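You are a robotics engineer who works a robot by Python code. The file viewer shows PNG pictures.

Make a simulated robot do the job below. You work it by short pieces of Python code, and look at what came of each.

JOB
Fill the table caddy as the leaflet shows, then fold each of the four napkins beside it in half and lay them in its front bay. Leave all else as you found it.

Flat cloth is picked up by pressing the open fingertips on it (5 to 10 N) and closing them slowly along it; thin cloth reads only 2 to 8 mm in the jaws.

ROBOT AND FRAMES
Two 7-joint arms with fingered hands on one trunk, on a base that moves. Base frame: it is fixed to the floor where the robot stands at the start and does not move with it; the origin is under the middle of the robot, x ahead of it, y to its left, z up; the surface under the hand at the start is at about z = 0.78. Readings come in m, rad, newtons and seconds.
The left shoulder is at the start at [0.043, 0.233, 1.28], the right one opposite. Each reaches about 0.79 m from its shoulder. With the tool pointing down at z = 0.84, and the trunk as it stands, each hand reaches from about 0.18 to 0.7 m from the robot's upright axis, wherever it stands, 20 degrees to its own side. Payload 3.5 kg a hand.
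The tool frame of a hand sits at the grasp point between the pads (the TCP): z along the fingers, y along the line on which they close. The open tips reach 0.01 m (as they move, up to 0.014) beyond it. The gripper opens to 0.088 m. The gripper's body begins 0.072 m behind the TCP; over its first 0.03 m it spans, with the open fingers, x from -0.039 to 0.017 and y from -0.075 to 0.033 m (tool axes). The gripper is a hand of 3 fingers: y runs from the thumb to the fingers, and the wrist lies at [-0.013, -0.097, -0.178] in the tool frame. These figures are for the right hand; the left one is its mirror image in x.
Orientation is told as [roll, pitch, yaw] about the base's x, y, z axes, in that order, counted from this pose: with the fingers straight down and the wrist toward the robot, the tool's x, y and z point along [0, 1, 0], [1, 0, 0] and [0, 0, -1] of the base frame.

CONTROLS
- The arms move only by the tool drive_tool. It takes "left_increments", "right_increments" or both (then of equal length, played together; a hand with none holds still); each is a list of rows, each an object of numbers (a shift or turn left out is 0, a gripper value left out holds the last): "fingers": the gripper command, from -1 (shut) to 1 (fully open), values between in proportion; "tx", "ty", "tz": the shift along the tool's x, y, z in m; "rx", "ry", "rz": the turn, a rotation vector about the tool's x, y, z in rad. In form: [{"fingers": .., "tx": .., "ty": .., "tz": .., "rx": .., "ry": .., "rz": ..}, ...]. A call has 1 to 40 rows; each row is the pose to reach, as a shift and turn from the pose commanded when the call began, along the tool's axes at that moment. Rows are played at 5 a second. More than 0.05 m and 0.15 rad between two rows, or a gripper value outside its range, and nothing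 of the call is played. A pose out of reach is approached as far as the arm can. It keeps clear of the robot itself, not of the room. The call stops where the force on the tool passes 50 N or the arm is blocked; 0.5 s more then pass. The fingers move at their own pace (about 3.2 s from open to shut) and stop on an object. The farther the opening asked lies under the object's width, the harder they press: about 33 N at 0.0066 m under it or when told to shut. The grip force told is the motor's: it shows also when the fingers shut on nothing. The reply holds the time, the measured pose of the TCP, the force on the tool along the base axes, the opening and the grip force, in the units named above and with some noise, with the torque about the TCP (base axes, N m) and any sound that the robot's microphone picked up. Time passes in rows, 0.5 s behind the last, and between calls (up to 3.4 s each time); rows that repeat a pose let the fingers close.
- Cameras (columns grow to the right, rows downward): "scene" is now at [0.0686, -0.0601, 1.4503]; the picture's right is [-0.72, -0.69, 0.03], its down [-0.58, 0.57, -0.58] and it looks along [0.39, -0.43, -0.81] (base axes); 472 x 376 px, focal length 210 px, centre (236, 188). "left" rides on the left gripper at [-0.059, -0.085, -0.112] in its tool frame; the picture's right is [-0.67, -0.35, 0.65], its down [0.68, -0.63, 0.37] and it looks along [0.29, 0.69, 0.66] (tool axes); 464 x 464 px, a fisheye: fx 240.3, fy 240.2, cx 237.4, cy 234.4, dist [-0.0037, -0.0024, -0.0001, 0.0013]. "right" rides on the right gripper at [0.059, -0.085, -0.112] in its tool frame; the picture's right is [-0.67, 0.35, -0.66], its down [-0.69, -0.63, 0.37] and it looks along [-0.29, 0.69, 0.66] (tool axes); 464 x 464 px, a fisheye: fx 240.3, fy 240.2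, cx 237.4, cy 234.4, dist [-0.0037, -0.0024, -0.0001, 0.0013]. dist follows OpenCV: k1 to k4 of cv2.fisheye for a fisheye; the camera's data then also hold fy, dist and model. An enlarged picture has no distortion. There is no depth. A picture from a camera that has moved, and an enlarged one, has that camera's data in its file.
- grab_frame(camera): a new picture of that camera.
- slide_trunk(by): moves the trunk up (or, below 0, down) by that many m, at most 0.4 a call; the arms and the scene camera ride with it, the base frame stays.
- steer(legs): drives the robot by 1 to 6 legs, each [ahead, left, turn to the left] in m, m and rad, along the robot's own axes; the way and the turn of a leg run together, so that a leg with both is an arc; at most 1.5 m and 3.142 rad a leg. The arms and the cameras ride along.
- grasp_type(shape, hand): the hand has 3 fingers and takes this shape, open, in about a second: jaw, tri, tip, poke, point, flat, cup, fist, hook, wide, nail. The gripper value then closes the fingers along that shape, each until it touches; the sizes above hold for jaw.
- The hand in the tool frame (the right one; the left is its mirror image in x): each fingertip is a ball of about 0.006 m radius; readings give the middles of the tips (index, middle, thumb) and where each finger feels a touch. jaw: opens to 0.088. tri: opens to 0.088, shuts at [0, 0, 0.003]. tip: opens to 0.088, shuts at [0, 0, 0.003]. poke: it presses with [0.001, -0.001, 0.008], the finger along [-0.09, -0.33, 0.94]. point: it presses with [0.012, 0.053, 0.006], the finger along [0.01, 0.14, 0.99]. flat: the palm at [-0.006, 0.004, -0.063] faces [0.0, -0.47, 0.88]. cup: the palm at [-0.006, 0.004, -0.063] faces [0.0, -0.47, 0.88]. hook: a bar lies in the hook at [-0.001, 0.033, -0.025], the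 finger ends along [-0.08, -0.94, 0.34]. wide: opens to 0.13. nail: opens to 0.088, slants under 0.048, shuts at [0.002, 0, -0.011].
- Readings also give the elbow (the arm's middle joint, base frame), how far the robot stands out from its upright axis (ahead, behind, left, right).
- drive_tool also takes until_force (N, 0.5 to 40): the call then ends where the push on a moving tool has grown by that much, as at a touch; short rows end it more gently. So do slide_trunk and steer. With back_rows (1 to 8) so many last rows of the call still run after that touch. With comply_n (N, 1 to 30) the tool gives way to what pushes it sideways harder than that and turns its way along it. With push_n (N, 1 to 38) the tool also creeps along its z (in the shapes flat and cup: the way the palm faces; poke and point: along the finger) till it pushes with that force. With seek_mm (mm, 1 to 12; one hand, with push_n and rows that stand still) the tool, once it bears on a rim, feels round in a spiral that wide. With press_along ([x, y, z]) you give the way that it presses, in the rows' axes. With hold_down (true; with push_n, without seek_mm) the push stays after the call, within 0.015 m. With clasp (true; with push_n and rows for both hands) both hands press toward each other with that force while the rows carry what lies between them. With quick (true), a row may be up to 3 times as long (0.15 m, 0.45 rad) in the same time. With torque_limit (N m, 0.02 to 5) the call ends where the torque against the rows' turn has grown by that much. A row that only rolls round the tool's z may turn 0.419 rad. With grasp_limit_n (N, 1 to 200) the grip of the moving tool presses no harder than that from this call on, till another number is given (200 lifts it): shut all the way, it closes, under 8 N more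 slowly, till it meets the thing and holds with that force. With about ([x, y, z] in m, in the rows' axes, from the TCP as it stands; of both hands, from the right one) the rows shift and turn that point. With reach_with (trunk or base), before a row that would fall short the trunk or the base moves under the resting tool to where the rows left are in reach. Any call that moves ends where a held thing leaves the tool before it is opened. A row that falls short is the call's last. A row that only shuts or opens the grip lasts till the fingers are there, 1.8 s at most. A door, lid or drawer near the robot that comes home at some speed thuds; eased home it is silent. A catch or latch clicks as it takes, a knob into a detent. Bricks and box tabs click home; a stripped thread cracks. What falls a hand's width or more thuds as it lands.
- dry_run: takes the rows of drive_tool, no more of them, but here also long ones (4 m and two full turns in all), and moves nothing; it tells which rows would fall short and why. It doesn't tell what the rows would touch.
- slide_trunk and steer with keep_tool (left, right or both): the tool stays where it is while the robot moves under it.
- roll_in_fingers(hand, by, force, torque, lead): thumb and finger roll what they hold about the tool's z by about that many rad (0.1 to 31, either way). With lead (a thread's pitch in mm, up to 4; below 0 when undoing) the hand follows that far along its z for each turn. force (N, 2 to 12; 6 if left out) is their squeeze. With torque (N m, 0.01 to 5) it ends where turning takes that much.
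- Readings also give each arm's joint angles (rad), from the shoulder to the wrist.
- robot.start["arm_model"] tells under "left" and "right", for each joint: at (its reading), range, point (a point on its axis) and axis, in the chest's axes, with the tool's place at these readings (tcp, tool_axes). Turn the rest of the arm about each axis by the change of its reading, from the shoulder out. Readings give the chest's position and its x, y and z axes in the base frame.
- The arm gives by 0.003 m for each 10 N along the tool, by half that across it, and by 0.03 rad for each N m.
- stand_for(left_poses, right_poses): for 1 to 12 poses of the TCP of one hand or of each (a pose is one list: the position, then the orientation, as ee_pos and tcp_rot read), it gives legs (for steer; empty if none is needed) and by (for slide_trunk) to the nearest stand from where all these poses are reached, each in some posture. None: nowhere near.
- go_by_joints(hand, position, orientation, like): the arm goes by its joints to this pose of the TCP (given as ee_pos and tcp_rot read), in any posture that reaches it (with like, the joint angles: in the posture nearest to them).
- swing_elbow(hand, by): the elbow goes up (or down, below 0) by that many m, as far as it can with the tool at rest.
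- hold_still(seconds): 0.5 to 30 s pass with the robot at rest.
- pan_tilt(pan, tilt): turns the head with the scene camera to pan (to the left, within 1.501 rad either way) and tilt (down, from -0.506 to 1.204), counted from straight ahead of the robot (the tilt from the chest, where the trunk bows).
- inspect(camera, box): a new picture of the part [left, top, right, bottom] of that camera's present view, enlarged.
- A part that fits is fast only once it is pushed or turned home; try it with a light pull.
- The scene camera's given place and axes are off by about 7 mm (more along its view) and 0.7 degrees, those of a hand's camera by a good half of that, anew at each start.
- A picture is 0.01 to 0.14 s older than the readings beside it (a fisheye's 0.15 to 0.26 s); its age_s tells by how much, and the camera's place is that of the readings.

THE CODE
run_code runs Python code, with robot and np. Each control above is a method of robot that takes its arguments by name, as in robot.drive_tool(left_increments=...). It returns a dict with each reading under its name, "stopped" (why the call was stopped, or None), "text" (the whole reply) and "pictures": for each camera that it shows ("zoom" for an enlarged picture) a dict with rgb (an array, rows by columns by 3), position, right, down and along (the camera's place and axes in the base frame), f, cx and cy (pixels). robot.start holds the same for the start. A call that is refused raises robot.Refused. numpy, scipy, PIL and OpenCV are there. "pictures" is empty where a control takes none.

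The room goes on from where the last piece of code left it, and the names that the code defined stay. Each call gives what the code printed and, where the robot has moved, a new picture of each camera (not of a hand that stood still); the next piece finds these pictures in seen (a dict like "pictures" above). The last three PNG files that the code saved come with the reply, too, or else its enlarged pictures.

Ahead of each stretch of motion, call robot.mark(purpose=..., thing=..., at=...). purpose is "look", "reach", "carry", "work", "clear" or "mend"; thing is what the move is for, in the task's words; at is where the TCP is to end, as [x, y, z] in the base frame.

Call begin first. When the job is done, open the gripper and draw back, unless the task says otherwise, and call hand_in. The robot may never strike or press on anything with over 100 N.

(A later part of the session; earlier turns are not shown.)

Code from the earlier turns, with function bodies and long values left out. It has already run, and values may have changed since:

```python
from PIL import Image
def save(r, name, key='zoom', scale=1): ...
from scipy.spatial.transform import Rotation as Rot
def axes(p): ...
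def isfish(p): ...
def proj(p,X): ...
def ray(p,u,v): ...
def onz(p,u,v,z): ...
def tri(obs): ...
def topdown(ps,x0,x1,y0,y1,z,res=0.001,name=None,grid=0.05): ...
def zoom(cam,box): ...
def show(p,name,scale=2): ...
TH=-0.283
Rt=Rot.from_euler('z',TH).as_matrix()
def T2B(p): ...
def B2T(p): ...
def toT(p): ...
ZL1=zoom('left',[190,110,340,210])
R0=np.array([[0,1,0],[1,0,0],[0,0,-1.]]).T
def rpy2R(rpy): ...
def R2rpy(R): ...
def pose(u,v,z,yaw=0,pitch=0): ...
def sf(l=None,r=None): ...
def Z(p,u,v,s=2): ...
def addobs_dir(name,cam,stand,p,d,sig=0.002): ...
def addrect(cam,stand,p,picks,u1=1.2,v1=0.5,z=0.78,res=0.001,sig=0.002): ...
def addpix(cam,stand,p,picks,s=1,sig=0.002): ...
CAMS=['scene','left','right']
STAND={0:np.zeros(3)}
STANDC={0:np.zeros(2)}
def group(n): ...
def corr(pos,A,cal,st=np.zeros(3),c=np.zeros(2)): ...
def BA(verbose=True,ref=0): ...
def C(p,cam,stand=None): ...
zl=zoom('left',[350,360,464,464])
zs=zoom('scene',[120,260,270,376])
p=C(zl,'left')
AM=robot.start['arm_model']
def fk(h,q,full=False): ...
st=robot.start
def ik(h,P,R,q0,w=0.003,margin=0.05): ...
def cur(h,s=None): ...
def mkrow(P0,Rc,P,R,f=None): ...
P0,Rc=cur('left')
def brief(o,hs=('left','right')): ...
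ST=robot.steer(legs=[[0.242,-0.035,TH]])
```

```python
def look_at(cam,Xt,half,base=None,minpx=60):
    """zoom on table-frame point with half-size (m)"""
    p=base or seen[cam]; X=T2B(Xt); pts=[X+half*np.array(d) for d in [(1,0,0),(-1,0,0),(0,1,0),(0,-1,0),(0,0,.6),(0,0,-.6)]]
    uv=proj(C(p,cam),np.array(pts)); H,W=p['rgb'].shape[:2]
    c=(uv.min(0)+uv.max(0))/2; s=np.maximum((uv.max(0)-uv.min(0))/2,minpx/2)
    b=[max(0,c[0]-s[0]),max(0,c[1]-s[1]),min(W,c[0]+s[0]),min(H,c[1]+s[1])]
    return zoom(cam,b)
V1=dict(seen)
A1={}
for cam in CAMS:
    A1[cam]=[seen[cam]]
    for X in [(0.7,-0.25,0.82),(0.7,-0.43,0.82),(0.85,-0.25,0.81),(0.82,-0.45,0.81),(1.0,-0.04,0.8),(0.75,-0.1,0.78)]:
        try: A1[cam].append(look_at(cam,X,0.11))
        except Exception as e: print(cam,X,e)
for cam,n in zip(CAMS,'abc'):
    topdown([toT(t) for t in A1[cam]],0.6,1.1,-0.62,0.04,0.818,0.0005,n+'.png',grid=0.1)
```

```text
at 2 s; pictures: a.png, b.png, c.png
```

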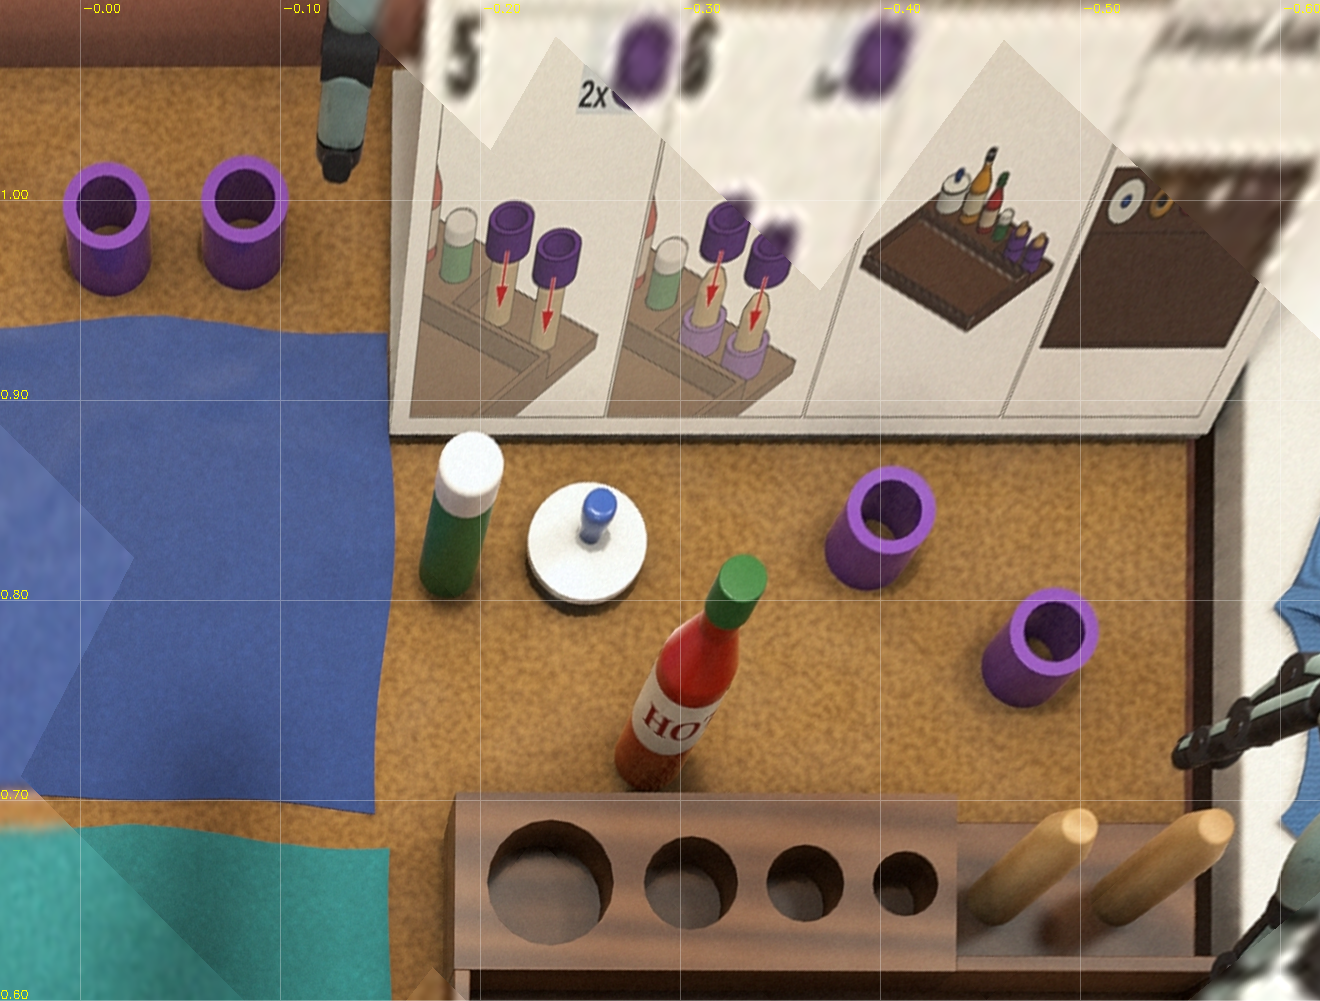

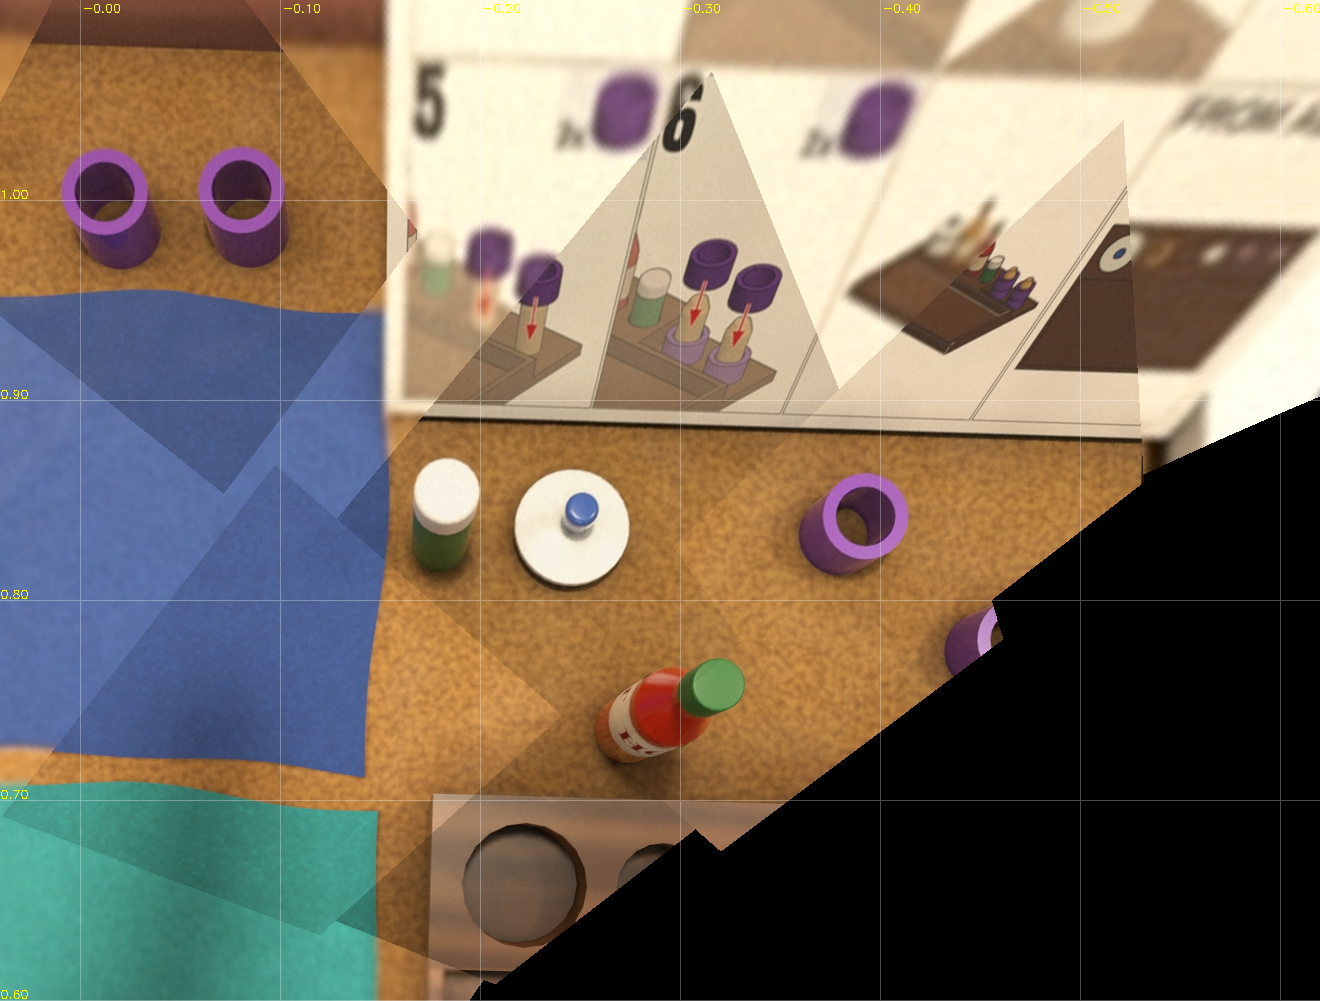

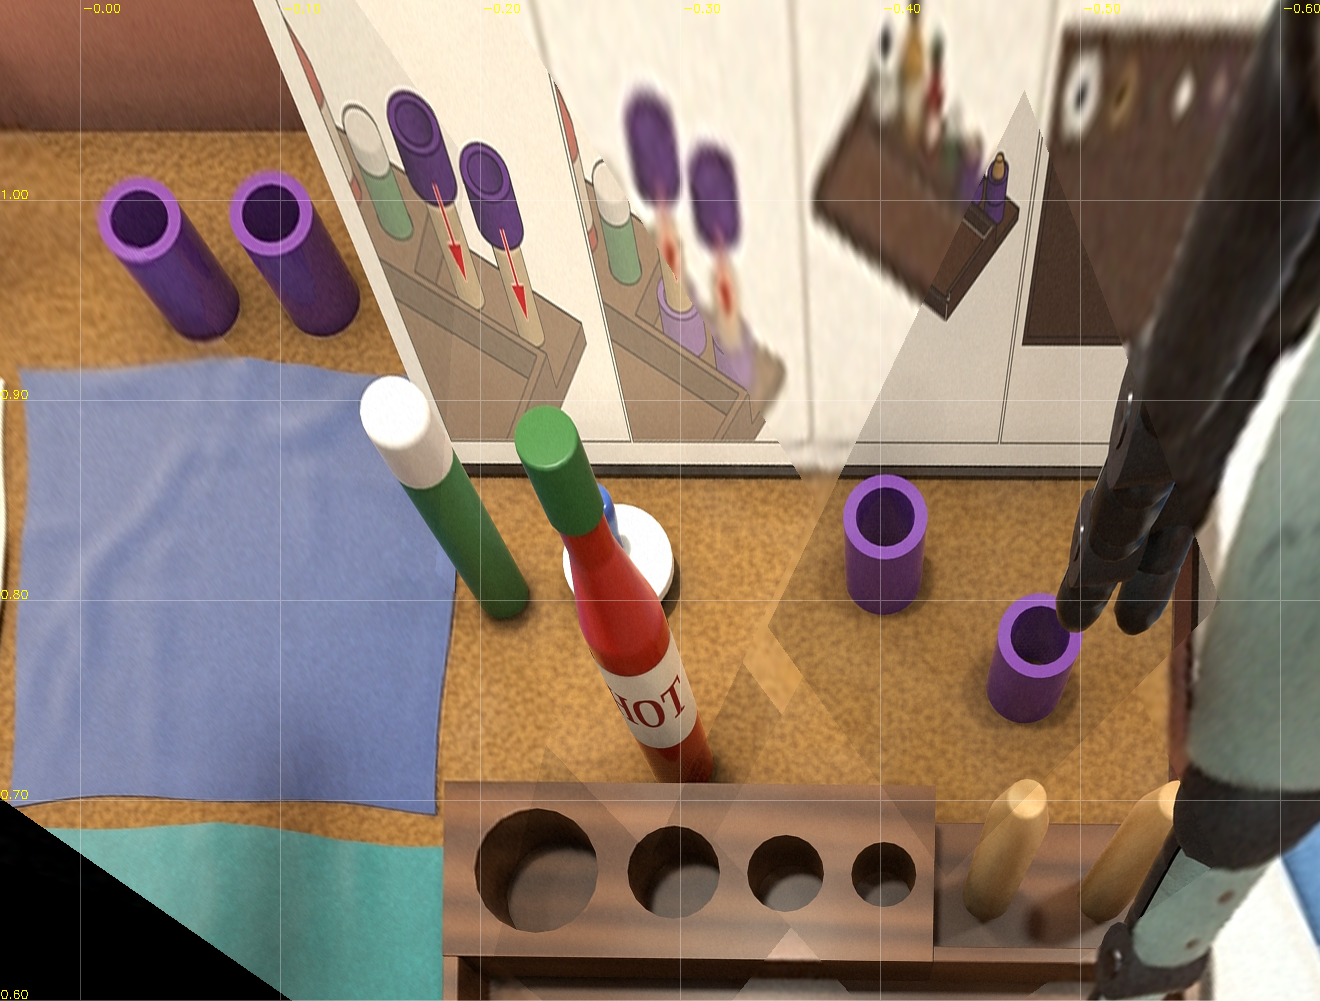

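```python
_g=group
def group(n):
    if n in('hFR','hNR'): return 'deck'
    return _g(n)
STAND[1]=np.zeros(3); STANDC[1]=np.array([0.236,-0.068])
kw=dict(u1=1.1,v1=0.04,z=0.818,res=0.0005)
addrect('scene',1,A1['scene'][1],dict(rA=(107,206),rB=(245,199),shk=(471,464),knob=(600,504),lid=(587,542),hot=(743,578),rC=(892,509),rD=(1054,632),h1=(550.5,882.5),h2=(691,883),h3=(805,883),h4=(905.5,883.5),hFL=(455,793),hFR=(957,796),hNR=(956,971),p1=(1079,826),p2=(1215,826),n_bNR=(375,815),n_tFR=(389,849)),sig=0.0008,**kw)
addrect('left',1,A1['left'][1],dict(rA=(104.5,191),rB=(241,190),shk=(447,491),knob=(582,508),lid=(572,527),hot=(718,684),rC=(865,516),h1=(524,885),hFL=(433,794),n_bNR=(364,777),n_tFR=(378,812)),sig=0.0012,**kw)
addrect('right',1,A1['right'][1],dict(rA=(139,219),rB=(271,213),shk=(394,410),hot=(548,437),rC=(885,517),rD=(1039,635),h1=(536,870.5),h2=(674,872),h3=(786,873),h4=(883.5,874.5),hFL=(444,781),hFR=(935,786),hNR=(933,962),p1=(1027,799),n_bNR=(436,815),n_tFR=(443,847)),sig=0.0015,**kw)
BA(ref=1)
```

```text
rms mm 0.6152695190665632 [('n_tFR', 'right', 1, np.float64(1.9)), ('hFL', 'left', 0, np.float64(1.5)), ('rA', 'right', 0, np.float64(1.5)), ('shk', 'right', 0, np.float64(1.5)), ('n_tNR', 'scene', 0, np.float64(1.4)), ('n_bNR', 'scene', 0, np.float64(1.3))]
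{'scene': array([-0.0051,  0.0017,  0.0046, -0.0067, -0.0045,  0.0125]), 'left': array([-0.0009, -0.0033,  0.0007, -0.006 ,  0.0002, -0.0095]), 'right': array([-0.0022,  0.0026, -0.0034,  0.0019, -0.0025,  0.0056])} {0: array([-0.0001, -0.0004, -0.0005]), 1: array([0., 0., 0.])} {'deck': np.float64(0.818627456694511), 'peg': np.float64(0.8603575025369359), 'ring': np.float64(0.8076092959246178), 'table': np.float64(0.783684714252303)}
cup [1.0358 0.2936 0.8439]
h1 [ 0.6606 -0.2258  0.8186]
h2 [ 0.6595 -0.2951  0.8185]
h3 [ 0.6587 -0.3512  0.8187]
h4 [ 0.6576 -0.4     0.8188]
hFL [ 0.7055 -0.1796  0.8184]
hFR [ 0.701  -0.4257  0.8188]
hNR [ 0.6139 -0.4245  0.8187]
hot [ 0.7446 -0.2869  0.9023]
knob [ 0.8511 -0.2533  0.8154]
lid [ 0.8513 -0.2538  0.7915]
p1 [ 0.6604 -0.4571  0.8604]
p2 [ 0.6595 -0.5194  0.8603]
rA [ 1.014  -0.0081  0.8076]
rB [ 1.0157 -0.0782  0.8076]
rC [ 0.852  -0.4015  0.8076]
rD [ 0.7889 -0.4816  0.8077]
shk [ 0.8442 -0.1829  0.8478]
at 2 s; pictures: none, as the robot has not moved
```

```python
from scipy.spatial.transform import Slerp
def RT(yaw=0,pitch=0,roll=0):
    """tool orientation in base from table-frame angles; pitch<0 = fingers point forward"""
    return Rt@Rot.from_euler('xyz',[roll,pitch,yaw]).as_matrix()@R0
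def fo(w): return float(np.clip(2*w/0.0876-1,-1,1))
FC={'left':1.0,'right':1.0}
def curT(h): 
    P,R=cur(h); return B2T(P),R
def dense(h,wps,rnd=0.04):
    """wps: list of (posT, R or None, f or None). returns dense arrays with rounded corners"""
    P0,Rc=cur(h); Ps=[P0]; Rs=[Rc]; Fs=[FC[h]]
    for w in wps:
        Ps.append(T2B(w[0])); Rs.append(w[1] if len(w)>1 and w[1] is not None else Rs[-1]); Fs.append(w[2] if len(w)>2 and w[2] is not None else Fs[-1])
    n=len(Ps); N=60; s=np.linspace(0,n-1,(n-1)*N+1)
    P=np.stack([np.interp(s,np.arange(n),np.array(Ps)[:,k]) for k in range(3)],1)
    L=[np.linalg.norm(Ps[i+1]-Ps[i]) for i in range(n-1)]
    for i in range(1,n-1):
        r=wps[i-1][3] if len(wps[i-1])>3 else rnd
        if min(L[i-1],L[i])<1e-6 or r<=0: continue
        a=min(0.5,r/L[i-1]); b=min(0.5,r/L[i]); A=Ps[i]+(Ps[i-1]-Ps[i])*a; B=Ps[i]+(Ps[i+1]-Ps[i])*b
        m=(s>=i-a)&(s<=i+b); t=np.where(s[m]<i,0.5*(s[m]-(i-a))/a,0.5+0.5*(s[m]-i)/b)[:,None]
        P[m]=(1-t)**2*A+2*t*(1-t)*Ps[i]+t**2*B
    R=Slerp(np.arange(n),Rot.from_matrix(Rs))(s); F=np.interp(s,np.arange(n),Fs)
    return s,P,R,F
def plan(h,wps,v=0.04,w=0.12,rnd=0.04,n=None,vend=None):
    P0,Rc=cur(h); s,P,R,F=dense(h,wps,rnd)
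    dp=np.linalg.norm(np.diff(P,axis=0),axis=1); dr=(R[1:]*R[:-1].inv()).magnitude(); df=np.abs(np.diff(F))
    rem=np.cumsum(dp[::-1])[::-1]; done=np.cumsum(dp)
    vv=np.minimum(v,np.minimum(np.sqrt(0.012**2+2*0.012*done),np.sqrt((vend or 0.008)**2+2*0.008*rem)))
    c=np.concatenate([[0],np.cumsum(np.maximum(np.maximum(dp/vv,dr/w),df/0.125)+1e-9)])
    n=n or max(1,int(np.ceil(c[-1]))); ss=np.interp(np.linspace(0,c[-1],n+1)[1:],c,s)
    Pi=np.stack([np.interp(ss,s,P[:,k]) for k in range(3)],1); Ri=Slerp(s,R)(np.clip(ss,0,s[-1])).as_matrix(); Fi=np.interp(ss,s,F)
    hasf=any(len(x)>2 and x[2] is not None for x in wps)
    return [mkrow(P0,Rc,Pi[i],Ri[i],Fi[i] if hasf else None) for i in range(n)]
def mark(p,t,at): robot.mark(purpose=p,thing=t,at=[float(x) for x in T2B(at)])
def drive(rows,quiet=False,**kw):
    global ST
    ST=robot.drive_tool(**{h+'_increments':r for h,r in rows.items()},**kw)
    for h,r in rows.items():
        for x in r:
            if 'fingers' in x: FC[h]=x['fingers']
    if not quiet: brief(ST,tuple(rows))
    return ST
def dry(rows):
    o=robot.dry_run(**{h+'_increments':r for h,r in rows.items()}); t='\n'.join(l for l in o['text'].split('\n') if 'fingertips at' not in l); print('DRY',{h:len(r) for h,r in rows.items()},t); return 'fall short' not in t
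def go(h,wps,check=True,**kw):
    pk={k:kw.pop(k) for k in('v','w','rnd','n','vend') if k in kw}
    rows={h:plan(h,wps,**pk)}
    if check and not dry(rows): raise Exception('short')
    return drive(rows,**kw)
def plan2(wl,wr,**pk):
    n=max(len(plan('left',wl,**pk)),len(plan('right',wr,**pk)))
    return {'left':plan('left',wl,n=n,**pk),'right':plan('right',wr,n=n,**pk)}
rows=plan('left',[([0.85,0.27,1.14],RT(0))]); dry({'left':rows})
# right arm with a guessed bow
for bow in (0.2,0.35):
    A=(Rt@Rot.from_euler('y',bow).as_matrix()).T; cp=T2B([0.246+0.085,0,1.0])
    for tgt in ([0.586,-0.448,0.9465],[0.75,-0.4,0.96]):
        q,e,pts=ik('right',A@(T2B(tgt)-cp),A@RT(0),ST['right_joint angles']); print(bow,q,e,B2T(A.T@pts[3]+cp))
```

```text
DRY {'left': 12} every row is in reach
0.2 [ 2.2191  2.5156 -1.617   2.334   2.2018 -1.6237  0.7499] 0.03306314013584918 [ 0.2516 -0.4933  1.0657]
0.2 [ 0.4863  2.3972 -0.3753  2.0397  2.2841 -0.726   0.5317] 2.1576291691630434e-06 [ 0.3775 -0.4497  1.2097]
0.35 [ 2.18    2.5156 -1.4413  2.2991  2.2699 -1.5993  0.7499] 0.03747097608218643 [ 0.2812 -0.5094  1.0152]
0.35 [ 0.7371  2.4112 -0.4625  2.0391  2.2881 -0.7668  0.5435] 8.131041952297055e-05 [ 0.3755 -0.4523  1.2004]
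at 2 s; pictures: scene
```

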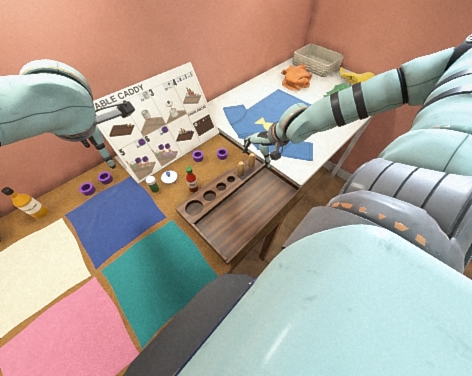

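```python
for bow in (0.2,0.35):
    A=(Rt@Rot.from_euler('y',bow).as_matrix()).T; cp=T2B([0.246+0.085,0,1.0])
    for tgt,R in (([0.72,-0.52,0.95],RT(0.5)),([0.72,-0.5,0.95],RT(0.4,-0.3)),([0.75,-0.48,0.94],RT(0.3,-0.2)),([0.66,-0.52,0.95],RT(0.0,-0.3)),([0.78,-0.48,0.93],RT(0.5,0))):
        q,e,pts=ik('right',A@(T2B(tgt)-cp),A@R,ST['right_joint angles']); print(bow,tgt,q,round(e,4),B2T(A.T@pts[3]+cp))
    for tgt,R in (([1.036,0.294,0.83],RT(0)),([0.66,-0.226,0.88],RT(-0.8)),([0.66,-0.226,0.88],RT(-1.2)),([0.66,-0.295,0.96],RT(-1.0)),([0.66,-0.295,0.96],RT(-1.4))):
        q,e,pts=ik('left',A@(T2B(tgt)-cp),A@R,ST['left_joint angles']); print('L',bow,tgt,q,round(e,4),B2T(A.T@pts[3]+cp))
```

```text
0.2 [0.72, -0.52, 0.95] [ 0.1883  2.4863 -0.6677  1.5828 -0.1214  1.0554  1.4832] 0.0 [ 0.4097 -0.4346  1.2203]
0.2 [0.72, -0.5, 0.95] [ 0.4288  2.5015 -0.9277  1.8193  0.3521  0.8358  1.1986] 0.0 [ 0.3709 -0.4374  1.2209]
0.2 [0.75, -0.48, 0.94] [ 0.2833  2.5135 -0.7085  1.84    0.2901  0.6209  1.517 ] 0.0 [ 0.3949 -0.4294  1.2267]
0.2 [0.66, -0.52, 0.95] [-0.694   1.2193  1.262   2.077   1.9377 -1.2243  0.4001] 0.0 [ 0.2531 -0.5194  0.9737]
0.2 [0.78, -0.48, 0.93] [-0.1136  2.4924 -0.3406  1.5296 -0.0491  0.924   1.607 ] 0.0 [ 0.4564 -0.4283  1.2115]
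L 0.2 [1.036, 0.294, 0.83] [ 1.6444  0.9192 -1.396   0.9166  1.7295 -1.0501  0.7198] 0.0 [0.6603 0.3745 1.0243]
L 0.2 [0.66, -0.226, 0.88] [ 2.0665  0.1823 -1.3396  1.6637  1.5904 -1.413   1.6593] 0.0 [0.6665 0.1309 1.0857]
L 0.2 [0.66, -0.226, 0.88] [ 1.9524  0.2286 -1.2715  1.6408  1.6376 -1.2251  1.0747] 0.0 [0.6792 0.1532 1.0586]
L 0.2 [0.66, -0.295, 0.96] [ 2.1724  0.0101 -1.1449  1.2491  1.7856 -1.419   1.199 ] 0.0 [0.6358 0.0779 1.1011]
L 0.2 [0.66, -0.295, 0.96] [ 2.0798  0.0044 -1.0606  1.1747  1.9196 -1.3466  0.6355] 0.0 [0.6458 0.0836 1.0781]
0.35 [0.72, -0.52, 0.95] [ 0.4569  2.4818 -0.753   1.583  -0.1977  1.0684  1.5347] 0.0 [ 0.4036 -0.439   1.2111]
0.35 [0.72, -0.5, 0.95] [ 0.7307  2.5048 -1.0252  1.8202  0.2308  0.8152  1.3069] 0.0001 [ 0.3599 -0.4439  1.2077]
0.35 [0.75, -0.48, 0.94] [ 0.5905  2.4941 -0.806   1.8439  0.1086  0.6082  1.6725] 0.0 [ 0.3835 -0.4393  1.2125]
0.35 [0.66, -0.52, 0.95] [-0.9091  1.2365  1.44    2.0698  1.9838 -0.9763  0.2981] 0.0 [ 0.2358 -0.5126  1.0262]
0.35 [0.78, -0.48, 0.93] [ 0.1322  2.4845 -0.4283  1.534  -0.0922  0.9358  1.6358] 0.0001 [ 0.4532 -0.4301  1.2057]
L 0.35 [1.036, 0.294, 0.83] [ 1.7773  0.9687 -1.3453  0.927   1.7054 -1.0896  0.7289] 0.0 [0.6603 0.3762 1.0162]
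L 0.35 [0.66, -0.226, 0.88] [ 2.1749  0.2141 -1.3118  1.666   1.5956 -1.4797  1.6608] 0.0 [0.6702 0.1311 1.0706]
L 0.35 [0.66, -0.226, 0.88] [ 2.0614  0.2582 -1.2351  1.6433  1.6388 -1.2957  1.0818] 0.0001 [0.6817 0.1524 1.0428]
L 0.35 [0.66, -0.295, 0.96] [ 2.2837  0.0313 -1.1161  1.2455  1.7679 -1.4824  1.2098] 0.0 [0.6383 0.0758 1.088 ]
L 0.35 [0.66, -0.295, 0.96] [ 2.1979  0.0268 -1.0305  1.1714  1.8972 -1.4046  0.6543] 0.0 [0.647  0.0809 1.0664]
at 2 s; pictures: none, as the robot has not moved
```

```python
mark('reach','white pot (leaflet step 2)',[1.036,0.294,0.825])
rows=plan2([([0.85,0.28,1.15],RT(0))],[([0.76,-0.47,0.95],RT(0.3,-0.15))])
if dry(rows): drive(rows)
A2={c:robot.grab_frame(camera=c)['pictures'][c] for c in('left','right')}
A2['lz']=look_at('left',(1.036,0.22,0.84),0.13,A2['left'])
ST=robot.slide_trunk(by=-0.25,keep_tool='right'); brief(ST); print(ST['chest axes'],ST['stands out'])
ST=robot.pan_tilt(pan=-0.1,tilt=0.4); brief(ST)
show(A2['lz'],'a.png')
```

```text
DRY {'left': 12, 'right': 12} every row is in reach
t 6.0 stopped None base [0.2359, -0.0679, -0.282] chest [0.2215, -0.0656, 1.2557] trunk [-0.332, 0.123]
left T [0.8477 0.2814 1.1514] rpy [0.002 0.    0.004] F [ 0.5 -1.   1.1] open 0.0876 grip 0.1 elbow [0.499 0.439 1.343] q [1.621, 1.201, -1.468, 1.511, 1.7, -1.178, 1.094]
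right T [ 0.7584 -0.4691  0.9516] rpy [ 0.    -0.152  0.299] F [-0.1 -1.8  0.5] open 0.0876 grip 0.1 elbow [ 0.364 -0.522  1.188] q [0.412, 1.33, -0.578, 1.438, 1.799, -0.641, -0.175]
t 8.8 stopped None base [0.2359, -0.0679, -0.282] chest [0.2611, -0.077, 1.1172] trunk [-0.196, 0.259]
left T [0.8477 0.2814 1.0169] rpy [0.002 0.    0.004] F [1.4 0.9 0.8] open 0.0876 grip 0.1 elbow [0.513 0.462 1.204] q [1.744, 1.365, -1.426, 1.724, 1.682, -1.244, 1.21]
right T [ 0.7594 -0.469   0.952 ] rpy [ 0.    -0.154  0.299] F [ 0.8 -1.6 -0.5] open 0.0876 grip 0.0 elbow [ 0.362 -0.531  1.178] q [0.314, 1.819, -0.342, 1.712, 2.15, -0.63, -0.115]
[[0.9454, -0.2721, -0.1796], [0.2767, 0.961, 0.0007], [0.1724, -0.0503, 0.9837]] [0.67, 0.23, 0.53, 0.6]
t 10.2 stopped None base [0.2359, -0.0679, -0.282] chest [0.261, -0.0769, 1.1172] trunk [-0.196, 0.259]
left T [0.8478 0.2814 1.0161] rpy [0.002 0.    0.004] F [ 1.3 -0.5  0.5] open 0.0876 grip 0.1 elbow [0.514 0.462 1.204] q [1.742, 1.363, -1.426, 1.723, 1.681, -1.243, 1.21]
right T [ 0.7592 -0.4692  0.9511] rpy [ 0.    -0.154  0.299] F [ 0.6 -1.7 -0.3] open 0.0876 grip 0.2 elbow [ 0.362 -0.532  1.177] q [0.316, 1.815, -0.342, 1.712, 2.149, -0.63, -0.113]
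at 10 s; pictures: scene, right, left, a.png
```

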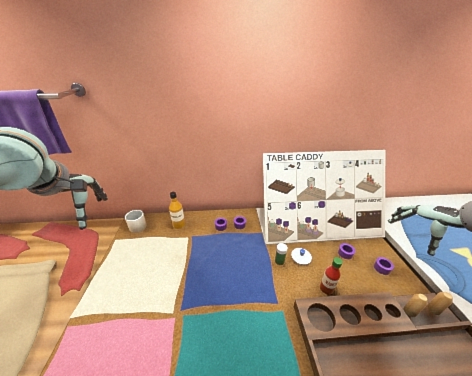

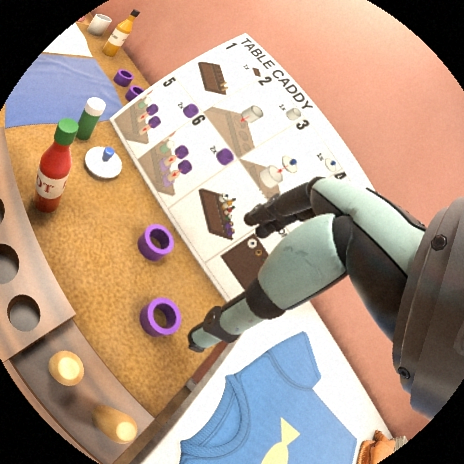

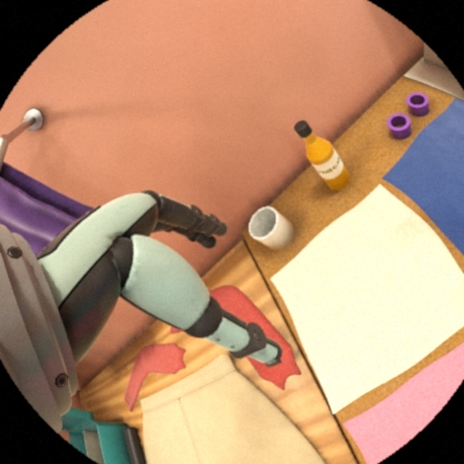

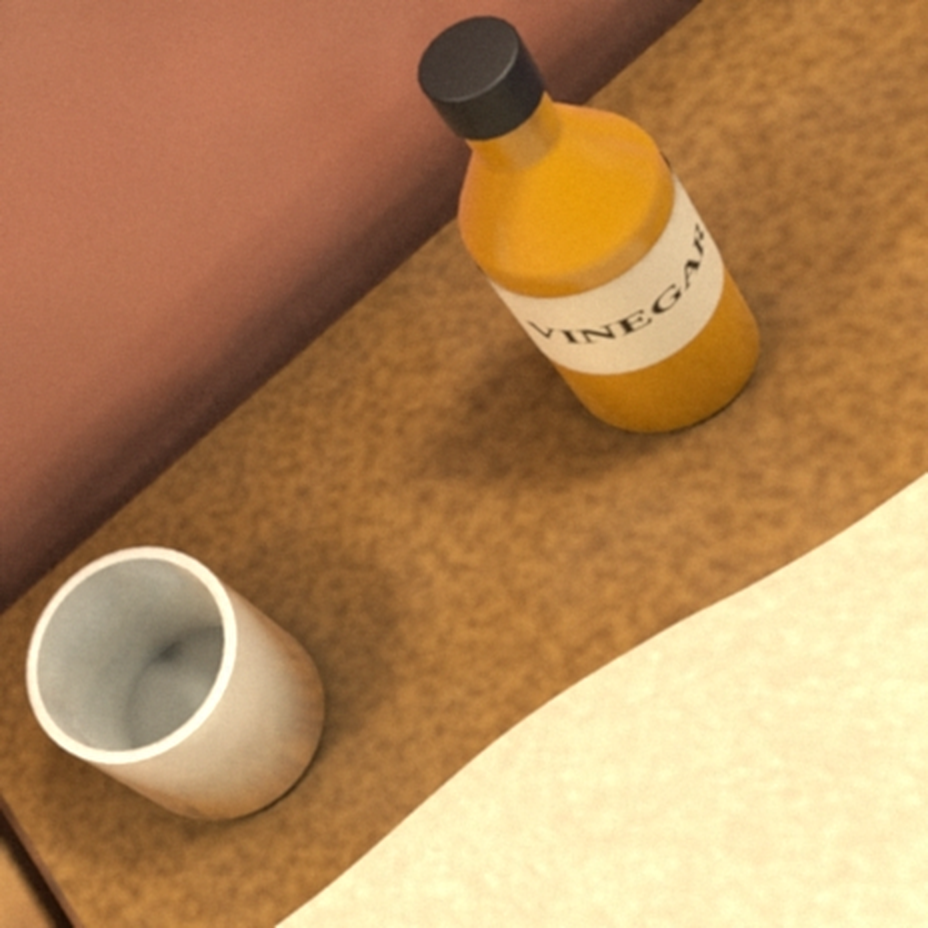

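```python
KN=set(robot.start.keys())
def extra(o):
    for l in o['text'].split('\n'):
        if l.split(':')[0] not in KN: print('  !',l)
def brief(o,hs=('left','right')):
    print('t',o['clock'],'stopped',o['stopped'],'base',B2T([*o['robot x, y, heading'][:2],0])[:2],o['robot x, y, heading'][2],'chest',B2T(o['chest position']),'trunk',o['trunk travel left (down, up)'])
    for h in hs:
        print(h,'T',B2T(o[h+'_ee_pos']),'rpy',np.array(o[h+'_tcp_rot'])-[0,0,TH],'F',B2T(o[h+'_wrist_force']).round(1),'open',o[h+'_opening'],'grip',o[h+'_grasp_force'],'elbow',B2T(o[h+'_elbow']).round(3),'q',o[h+'_joint angles'])
    extra(o)
A3={'left':look_at('left',(1.036,0.22,0.85),0.12),'scene':look_at('scene',(1.036,0.22,0.85),0.13),'right':look_at('right',(1.036,0.22,0.85),0.13),'right2':look_at('right',(0.66,-0.46,0.84),0.1),'right3':look_at('right',(0.82,-0.44,0.81),0.09),'right4':look_at('right',(0.82,-0.23,0.84),0.11)}
def strip(ps,x0,x1,y0,y1,z,res,name,horiz=True):
    ims=[topdown(toT(p) if isinstance(p,dict) else [toT(q) for q in p],x0,x1,y0,y1,z,res) for p in ps]
    Image.fromarray(np.concatenate(ims,1 if horiz else 0)).save(name)
strip([A2['lz'],A3['left'],A3['scene']],0.97,1.17,0.1,0.35,0.844,0.0005,'a.png')
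show(A3['scene'],'b.png'); show(A3['right'],'c.png')
dry({'left':plan('left',[([1.036,0.294,0.89],RT(0)),([1.036,0.294,0.83],)])})
```

```text
DRY {'left': 10} left hand would fall short: row 7, 8, 9, 10 (row 7: the arm is stretched; short by 0.027 m and 0.0 rad; the last pose is in reach with the trunk moved by -0.15 m; with reach_with the robot looks for a place from which the rows are in reach)
at 10 s; pictures: scene, a.png, b.png, c.png
```

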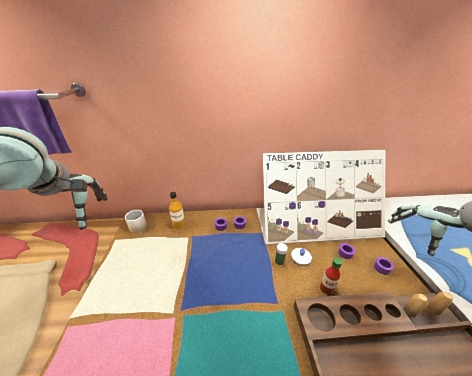

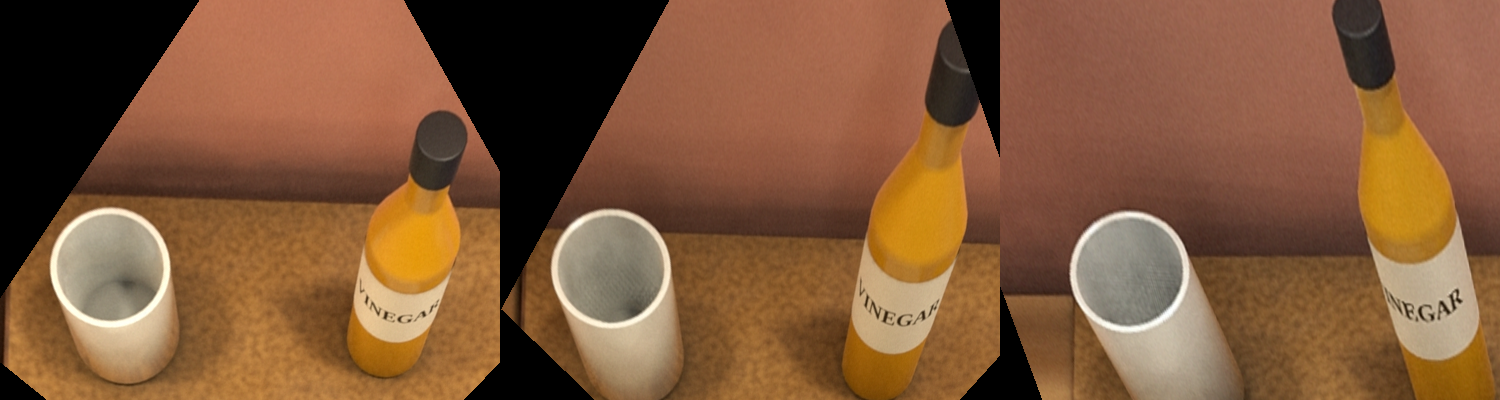

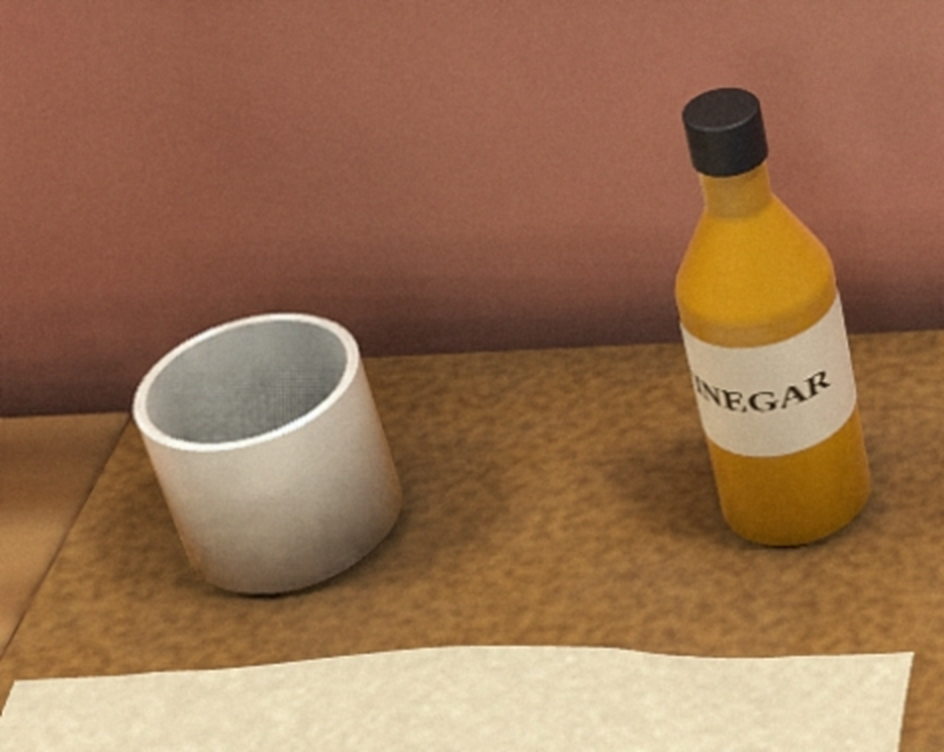

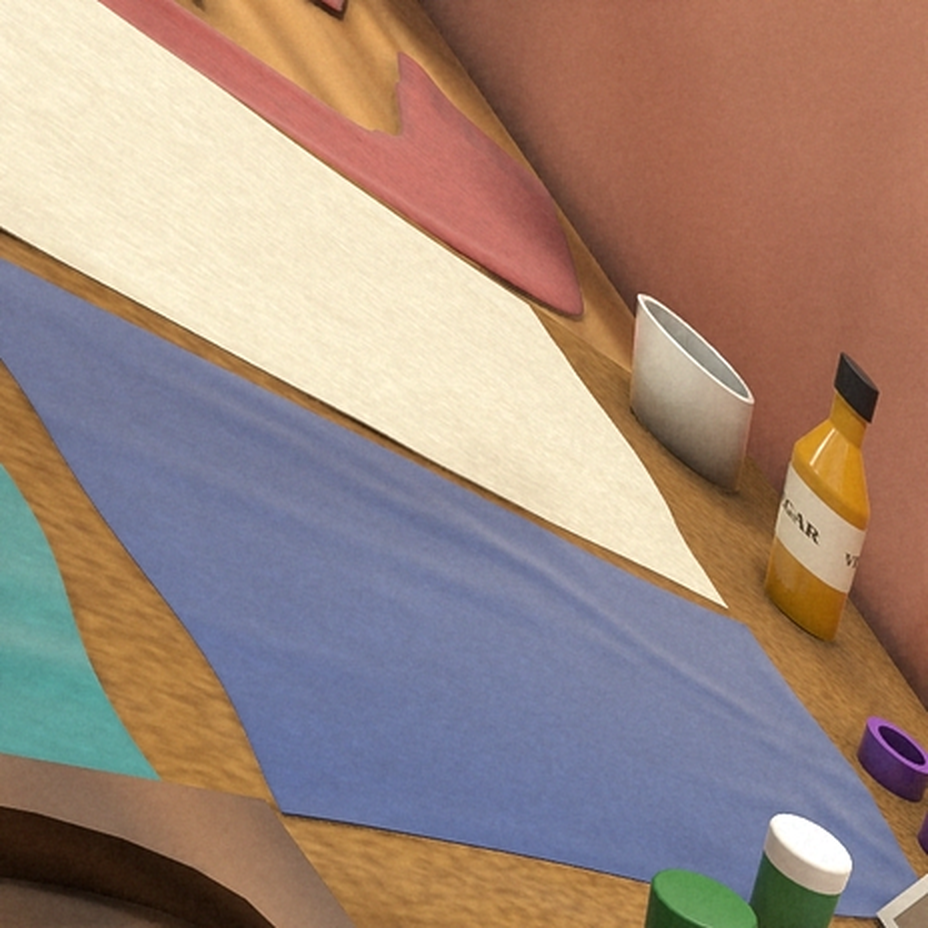

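```python
kw=dict(u1=1.17,v1=0.35,z=0.844,res=0.0005)
addrect('left',1,A2['lz'],dict(cup=(111,267)),sig=0.001,**kw)
addrect('left',1,A3['left'],dict(cup=(111,268)),sig=0.001,**kw)
addrect('scene',1,A3['scene'],dict(cup=(129.5,271)),sig=0.001,**kw)
addpix('left',1,A2['lz'],dict(vin=(469,59)),2,0.001)
addpix('scene',1,A3['scene'],dict(vin=(722,107),n_cFL=(15,682),n_cFR=(913,653)),2,0.001)
addpix('left',0,ZL1,dict(vin=(219,348)),2,0.0015)
addpix('right',1,A3['right'],dict(n_cFL=(530,304),n_cFR=(728,609),n_bFL=(747,625),n_bNR=(281,813),n_tFR=(161,779),hFL=(268,800),cup=(694,347),shk=(811,845)),2,0.002)
A3['scene2']=[look_at('scene',X,0.11) for X in [(0.7,-0.25,0.82),(0.7,-0.43,0.82),(0.85,-0.25,0.81),(0.82,-0.45,0.81),(1.0,-0.04,0.8)]]
topdown([toT(t) for t in [seen['right'],A3['right4'],A3['right2'],A3['right3']]],0.6,1.1,-0.62,0.04,0.818,0.0005,'a.png',grid=0.1)
topdown([toT(t) for t in [seen['scene']]+A3['scene2']],0.6,1.1,-0.62,0.04,0.818,0.0005,'b.png',grid=0.1)
```

```text
at 10 s; pictures: a.png, b.png
```

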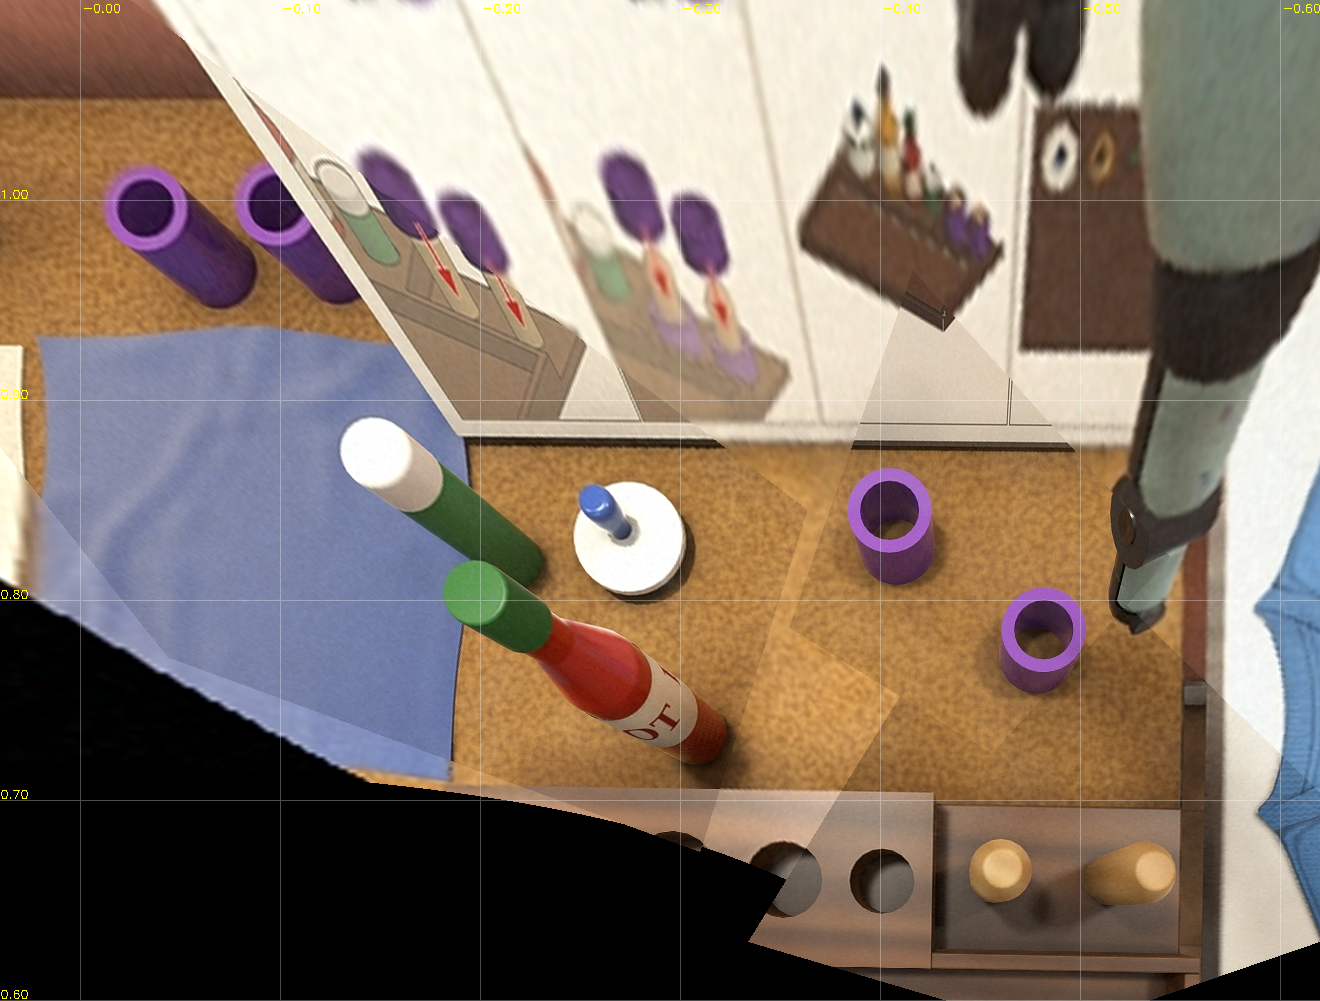

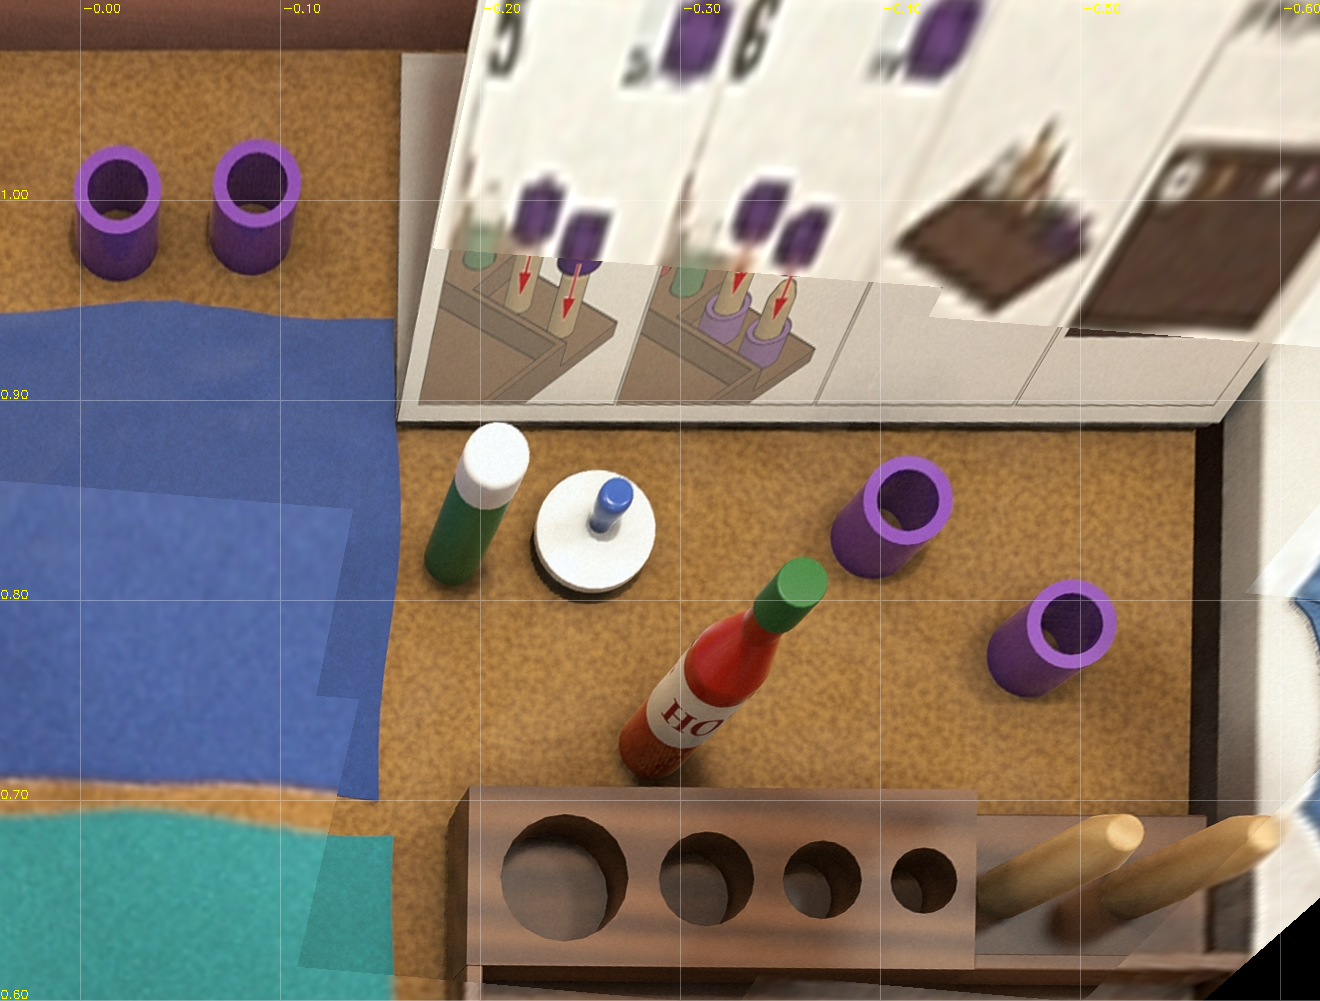

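```python
kw=dict(u1=1.1,v1=0.04,z=0.818,res=0.0005)
addrect('right',1,A3['right3'],dict(rA=(146,208),shk=(375,452),hot=(475,594),knob=(594,499),lid=(629,537),rC=(889.5,510),rD=(1043.5,630),h4=(882,881),hFR=(933,793),hNR=(932,967),p1=(1001,868),p2=(1154,870),n_bNR=(450,779)),sig=0.0015,**kw)
addrect('scene',1,A3['scene2'][0],dict(rA=(118,189),rB=(257,182),shk=(497,454),knob=(617,493),lid=(596,530),hot=(802,582),rC=(908,500),rD=(1072,623),h1=(564.5,877),h2=(707,878.5),h3=(822.5,879.5),h4=(924,880.5),hFL=(469,787),hFR=(977,792),hNR=(975,969),p1=(1125,832),n_bNR=(378,800),n_tFR=(392,836)),sig=0.001,**kw)
BA(ref=1)
ST=robot.slide_trunk(by=-0.13,keep_tool='right'); brief(ST); print(ST['chest axes'])
```

```text
rms mm 0.8512851867108462 [('n_tFR', 'right', 1, np.float64(6.9)), ('cup', 'right', 1, np.float64(2.4)), ('shk', 'right', 1, np.float64(1.8)), ('n_tFR', 'right', 0, np.float64(1.8)), ('hFL', 'left', 0, np.float64(1.6)), ('shk', 'right', 0, np.float64(1.5))]
{'scene': array([-0.0021,  0.0033,  0.0087, -0.006 , -0.0029,  0.016 ]), 'left': array([ 0.0052, -0.004 ,  0.0008, -0.0032,  0.0003, -0.0071]), 'right': array([-0.0021,  0.0078, -0.0003,  0.0003, -0.0034,  0.0086])} {0: array([-0.001 ,  0.    ,  0.0004]), 1: array([0., 0., 0.])} {'deck': np.float64(0.8149049437747286), 'peg': np.float64(0.8573143002222717), 'ring': np.float64(0.8034458939313809), 'table': np.float64(0.780200990719823)}
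cup [1.0384 0.2895 0.8393]
h1 [ 0.6594 -0.2301  0.8149]
h2 [ 0.658  -0.2995  0.8148]
h3 [ 0.657  -0.3557  0.8149]
h4 [ 0.6554 -0.4045  0.8152]
hFL [ 0.7045 -0.184   0.8146]
hFR [ 0.6987 -0.4301  0.8152]
hNR [ 0.6123 -0.4291  0.8148]
hot [ 0.7427 -0.2915  0.8985]
knob [ 0.8497 -0.2583  0.8113]
lid [ 0.8496 -0.2587  0.7879]
p1 [ 0.6578 -0.4609  0.8575]
p2 [ 0.6567 -0.5226  0.8572]
rA [ 1.0139 -0.0133  0.8034]
rB [ 1.0155 -0.0834  0.8035]
rC [ 0.85   -0.4066  0.8034]
rD [ 0.7865 -0.4866  0.8035]
shk [ 0.8431 -0.1878  0.8435]
vin [1.0364 0.1419 0.9247]
t 12.9 stopped None base [0.2455 0.0007] -0.282 chest [ 0.3352 -0.0004  0.9674] trunk [-0.066, 0.389]
left T [0.8473 0.2816 0.8872] rpy [ 0.002 -0.002  0.004] F [ 1.5 -0.8  0.7] open 0.0876 grip 0.1 elbow [0.543 0.491 1.018] q [1.648, 1.541, -0.932, 1.976, 1.761, -1.553, 1.363]
right T [ 0.7585 -0.4689  0.9528] rpy [ 0.    -0.155  0.299] F [ 0.8 -2.7  0.6] open 0.0876 grip 0.0 elbow [ 0.358 -0.472  1.145] q [1.014, 2.391, -0.799, 1.805, 2.878, -0.801, -0.405]
[[0.8857, -0.2549, -0.3881], [0.2767, 0.9609, 0.0004], [0.3729, -0.1078, 0.9216]]
at 13 s; pictures: scene, left
```

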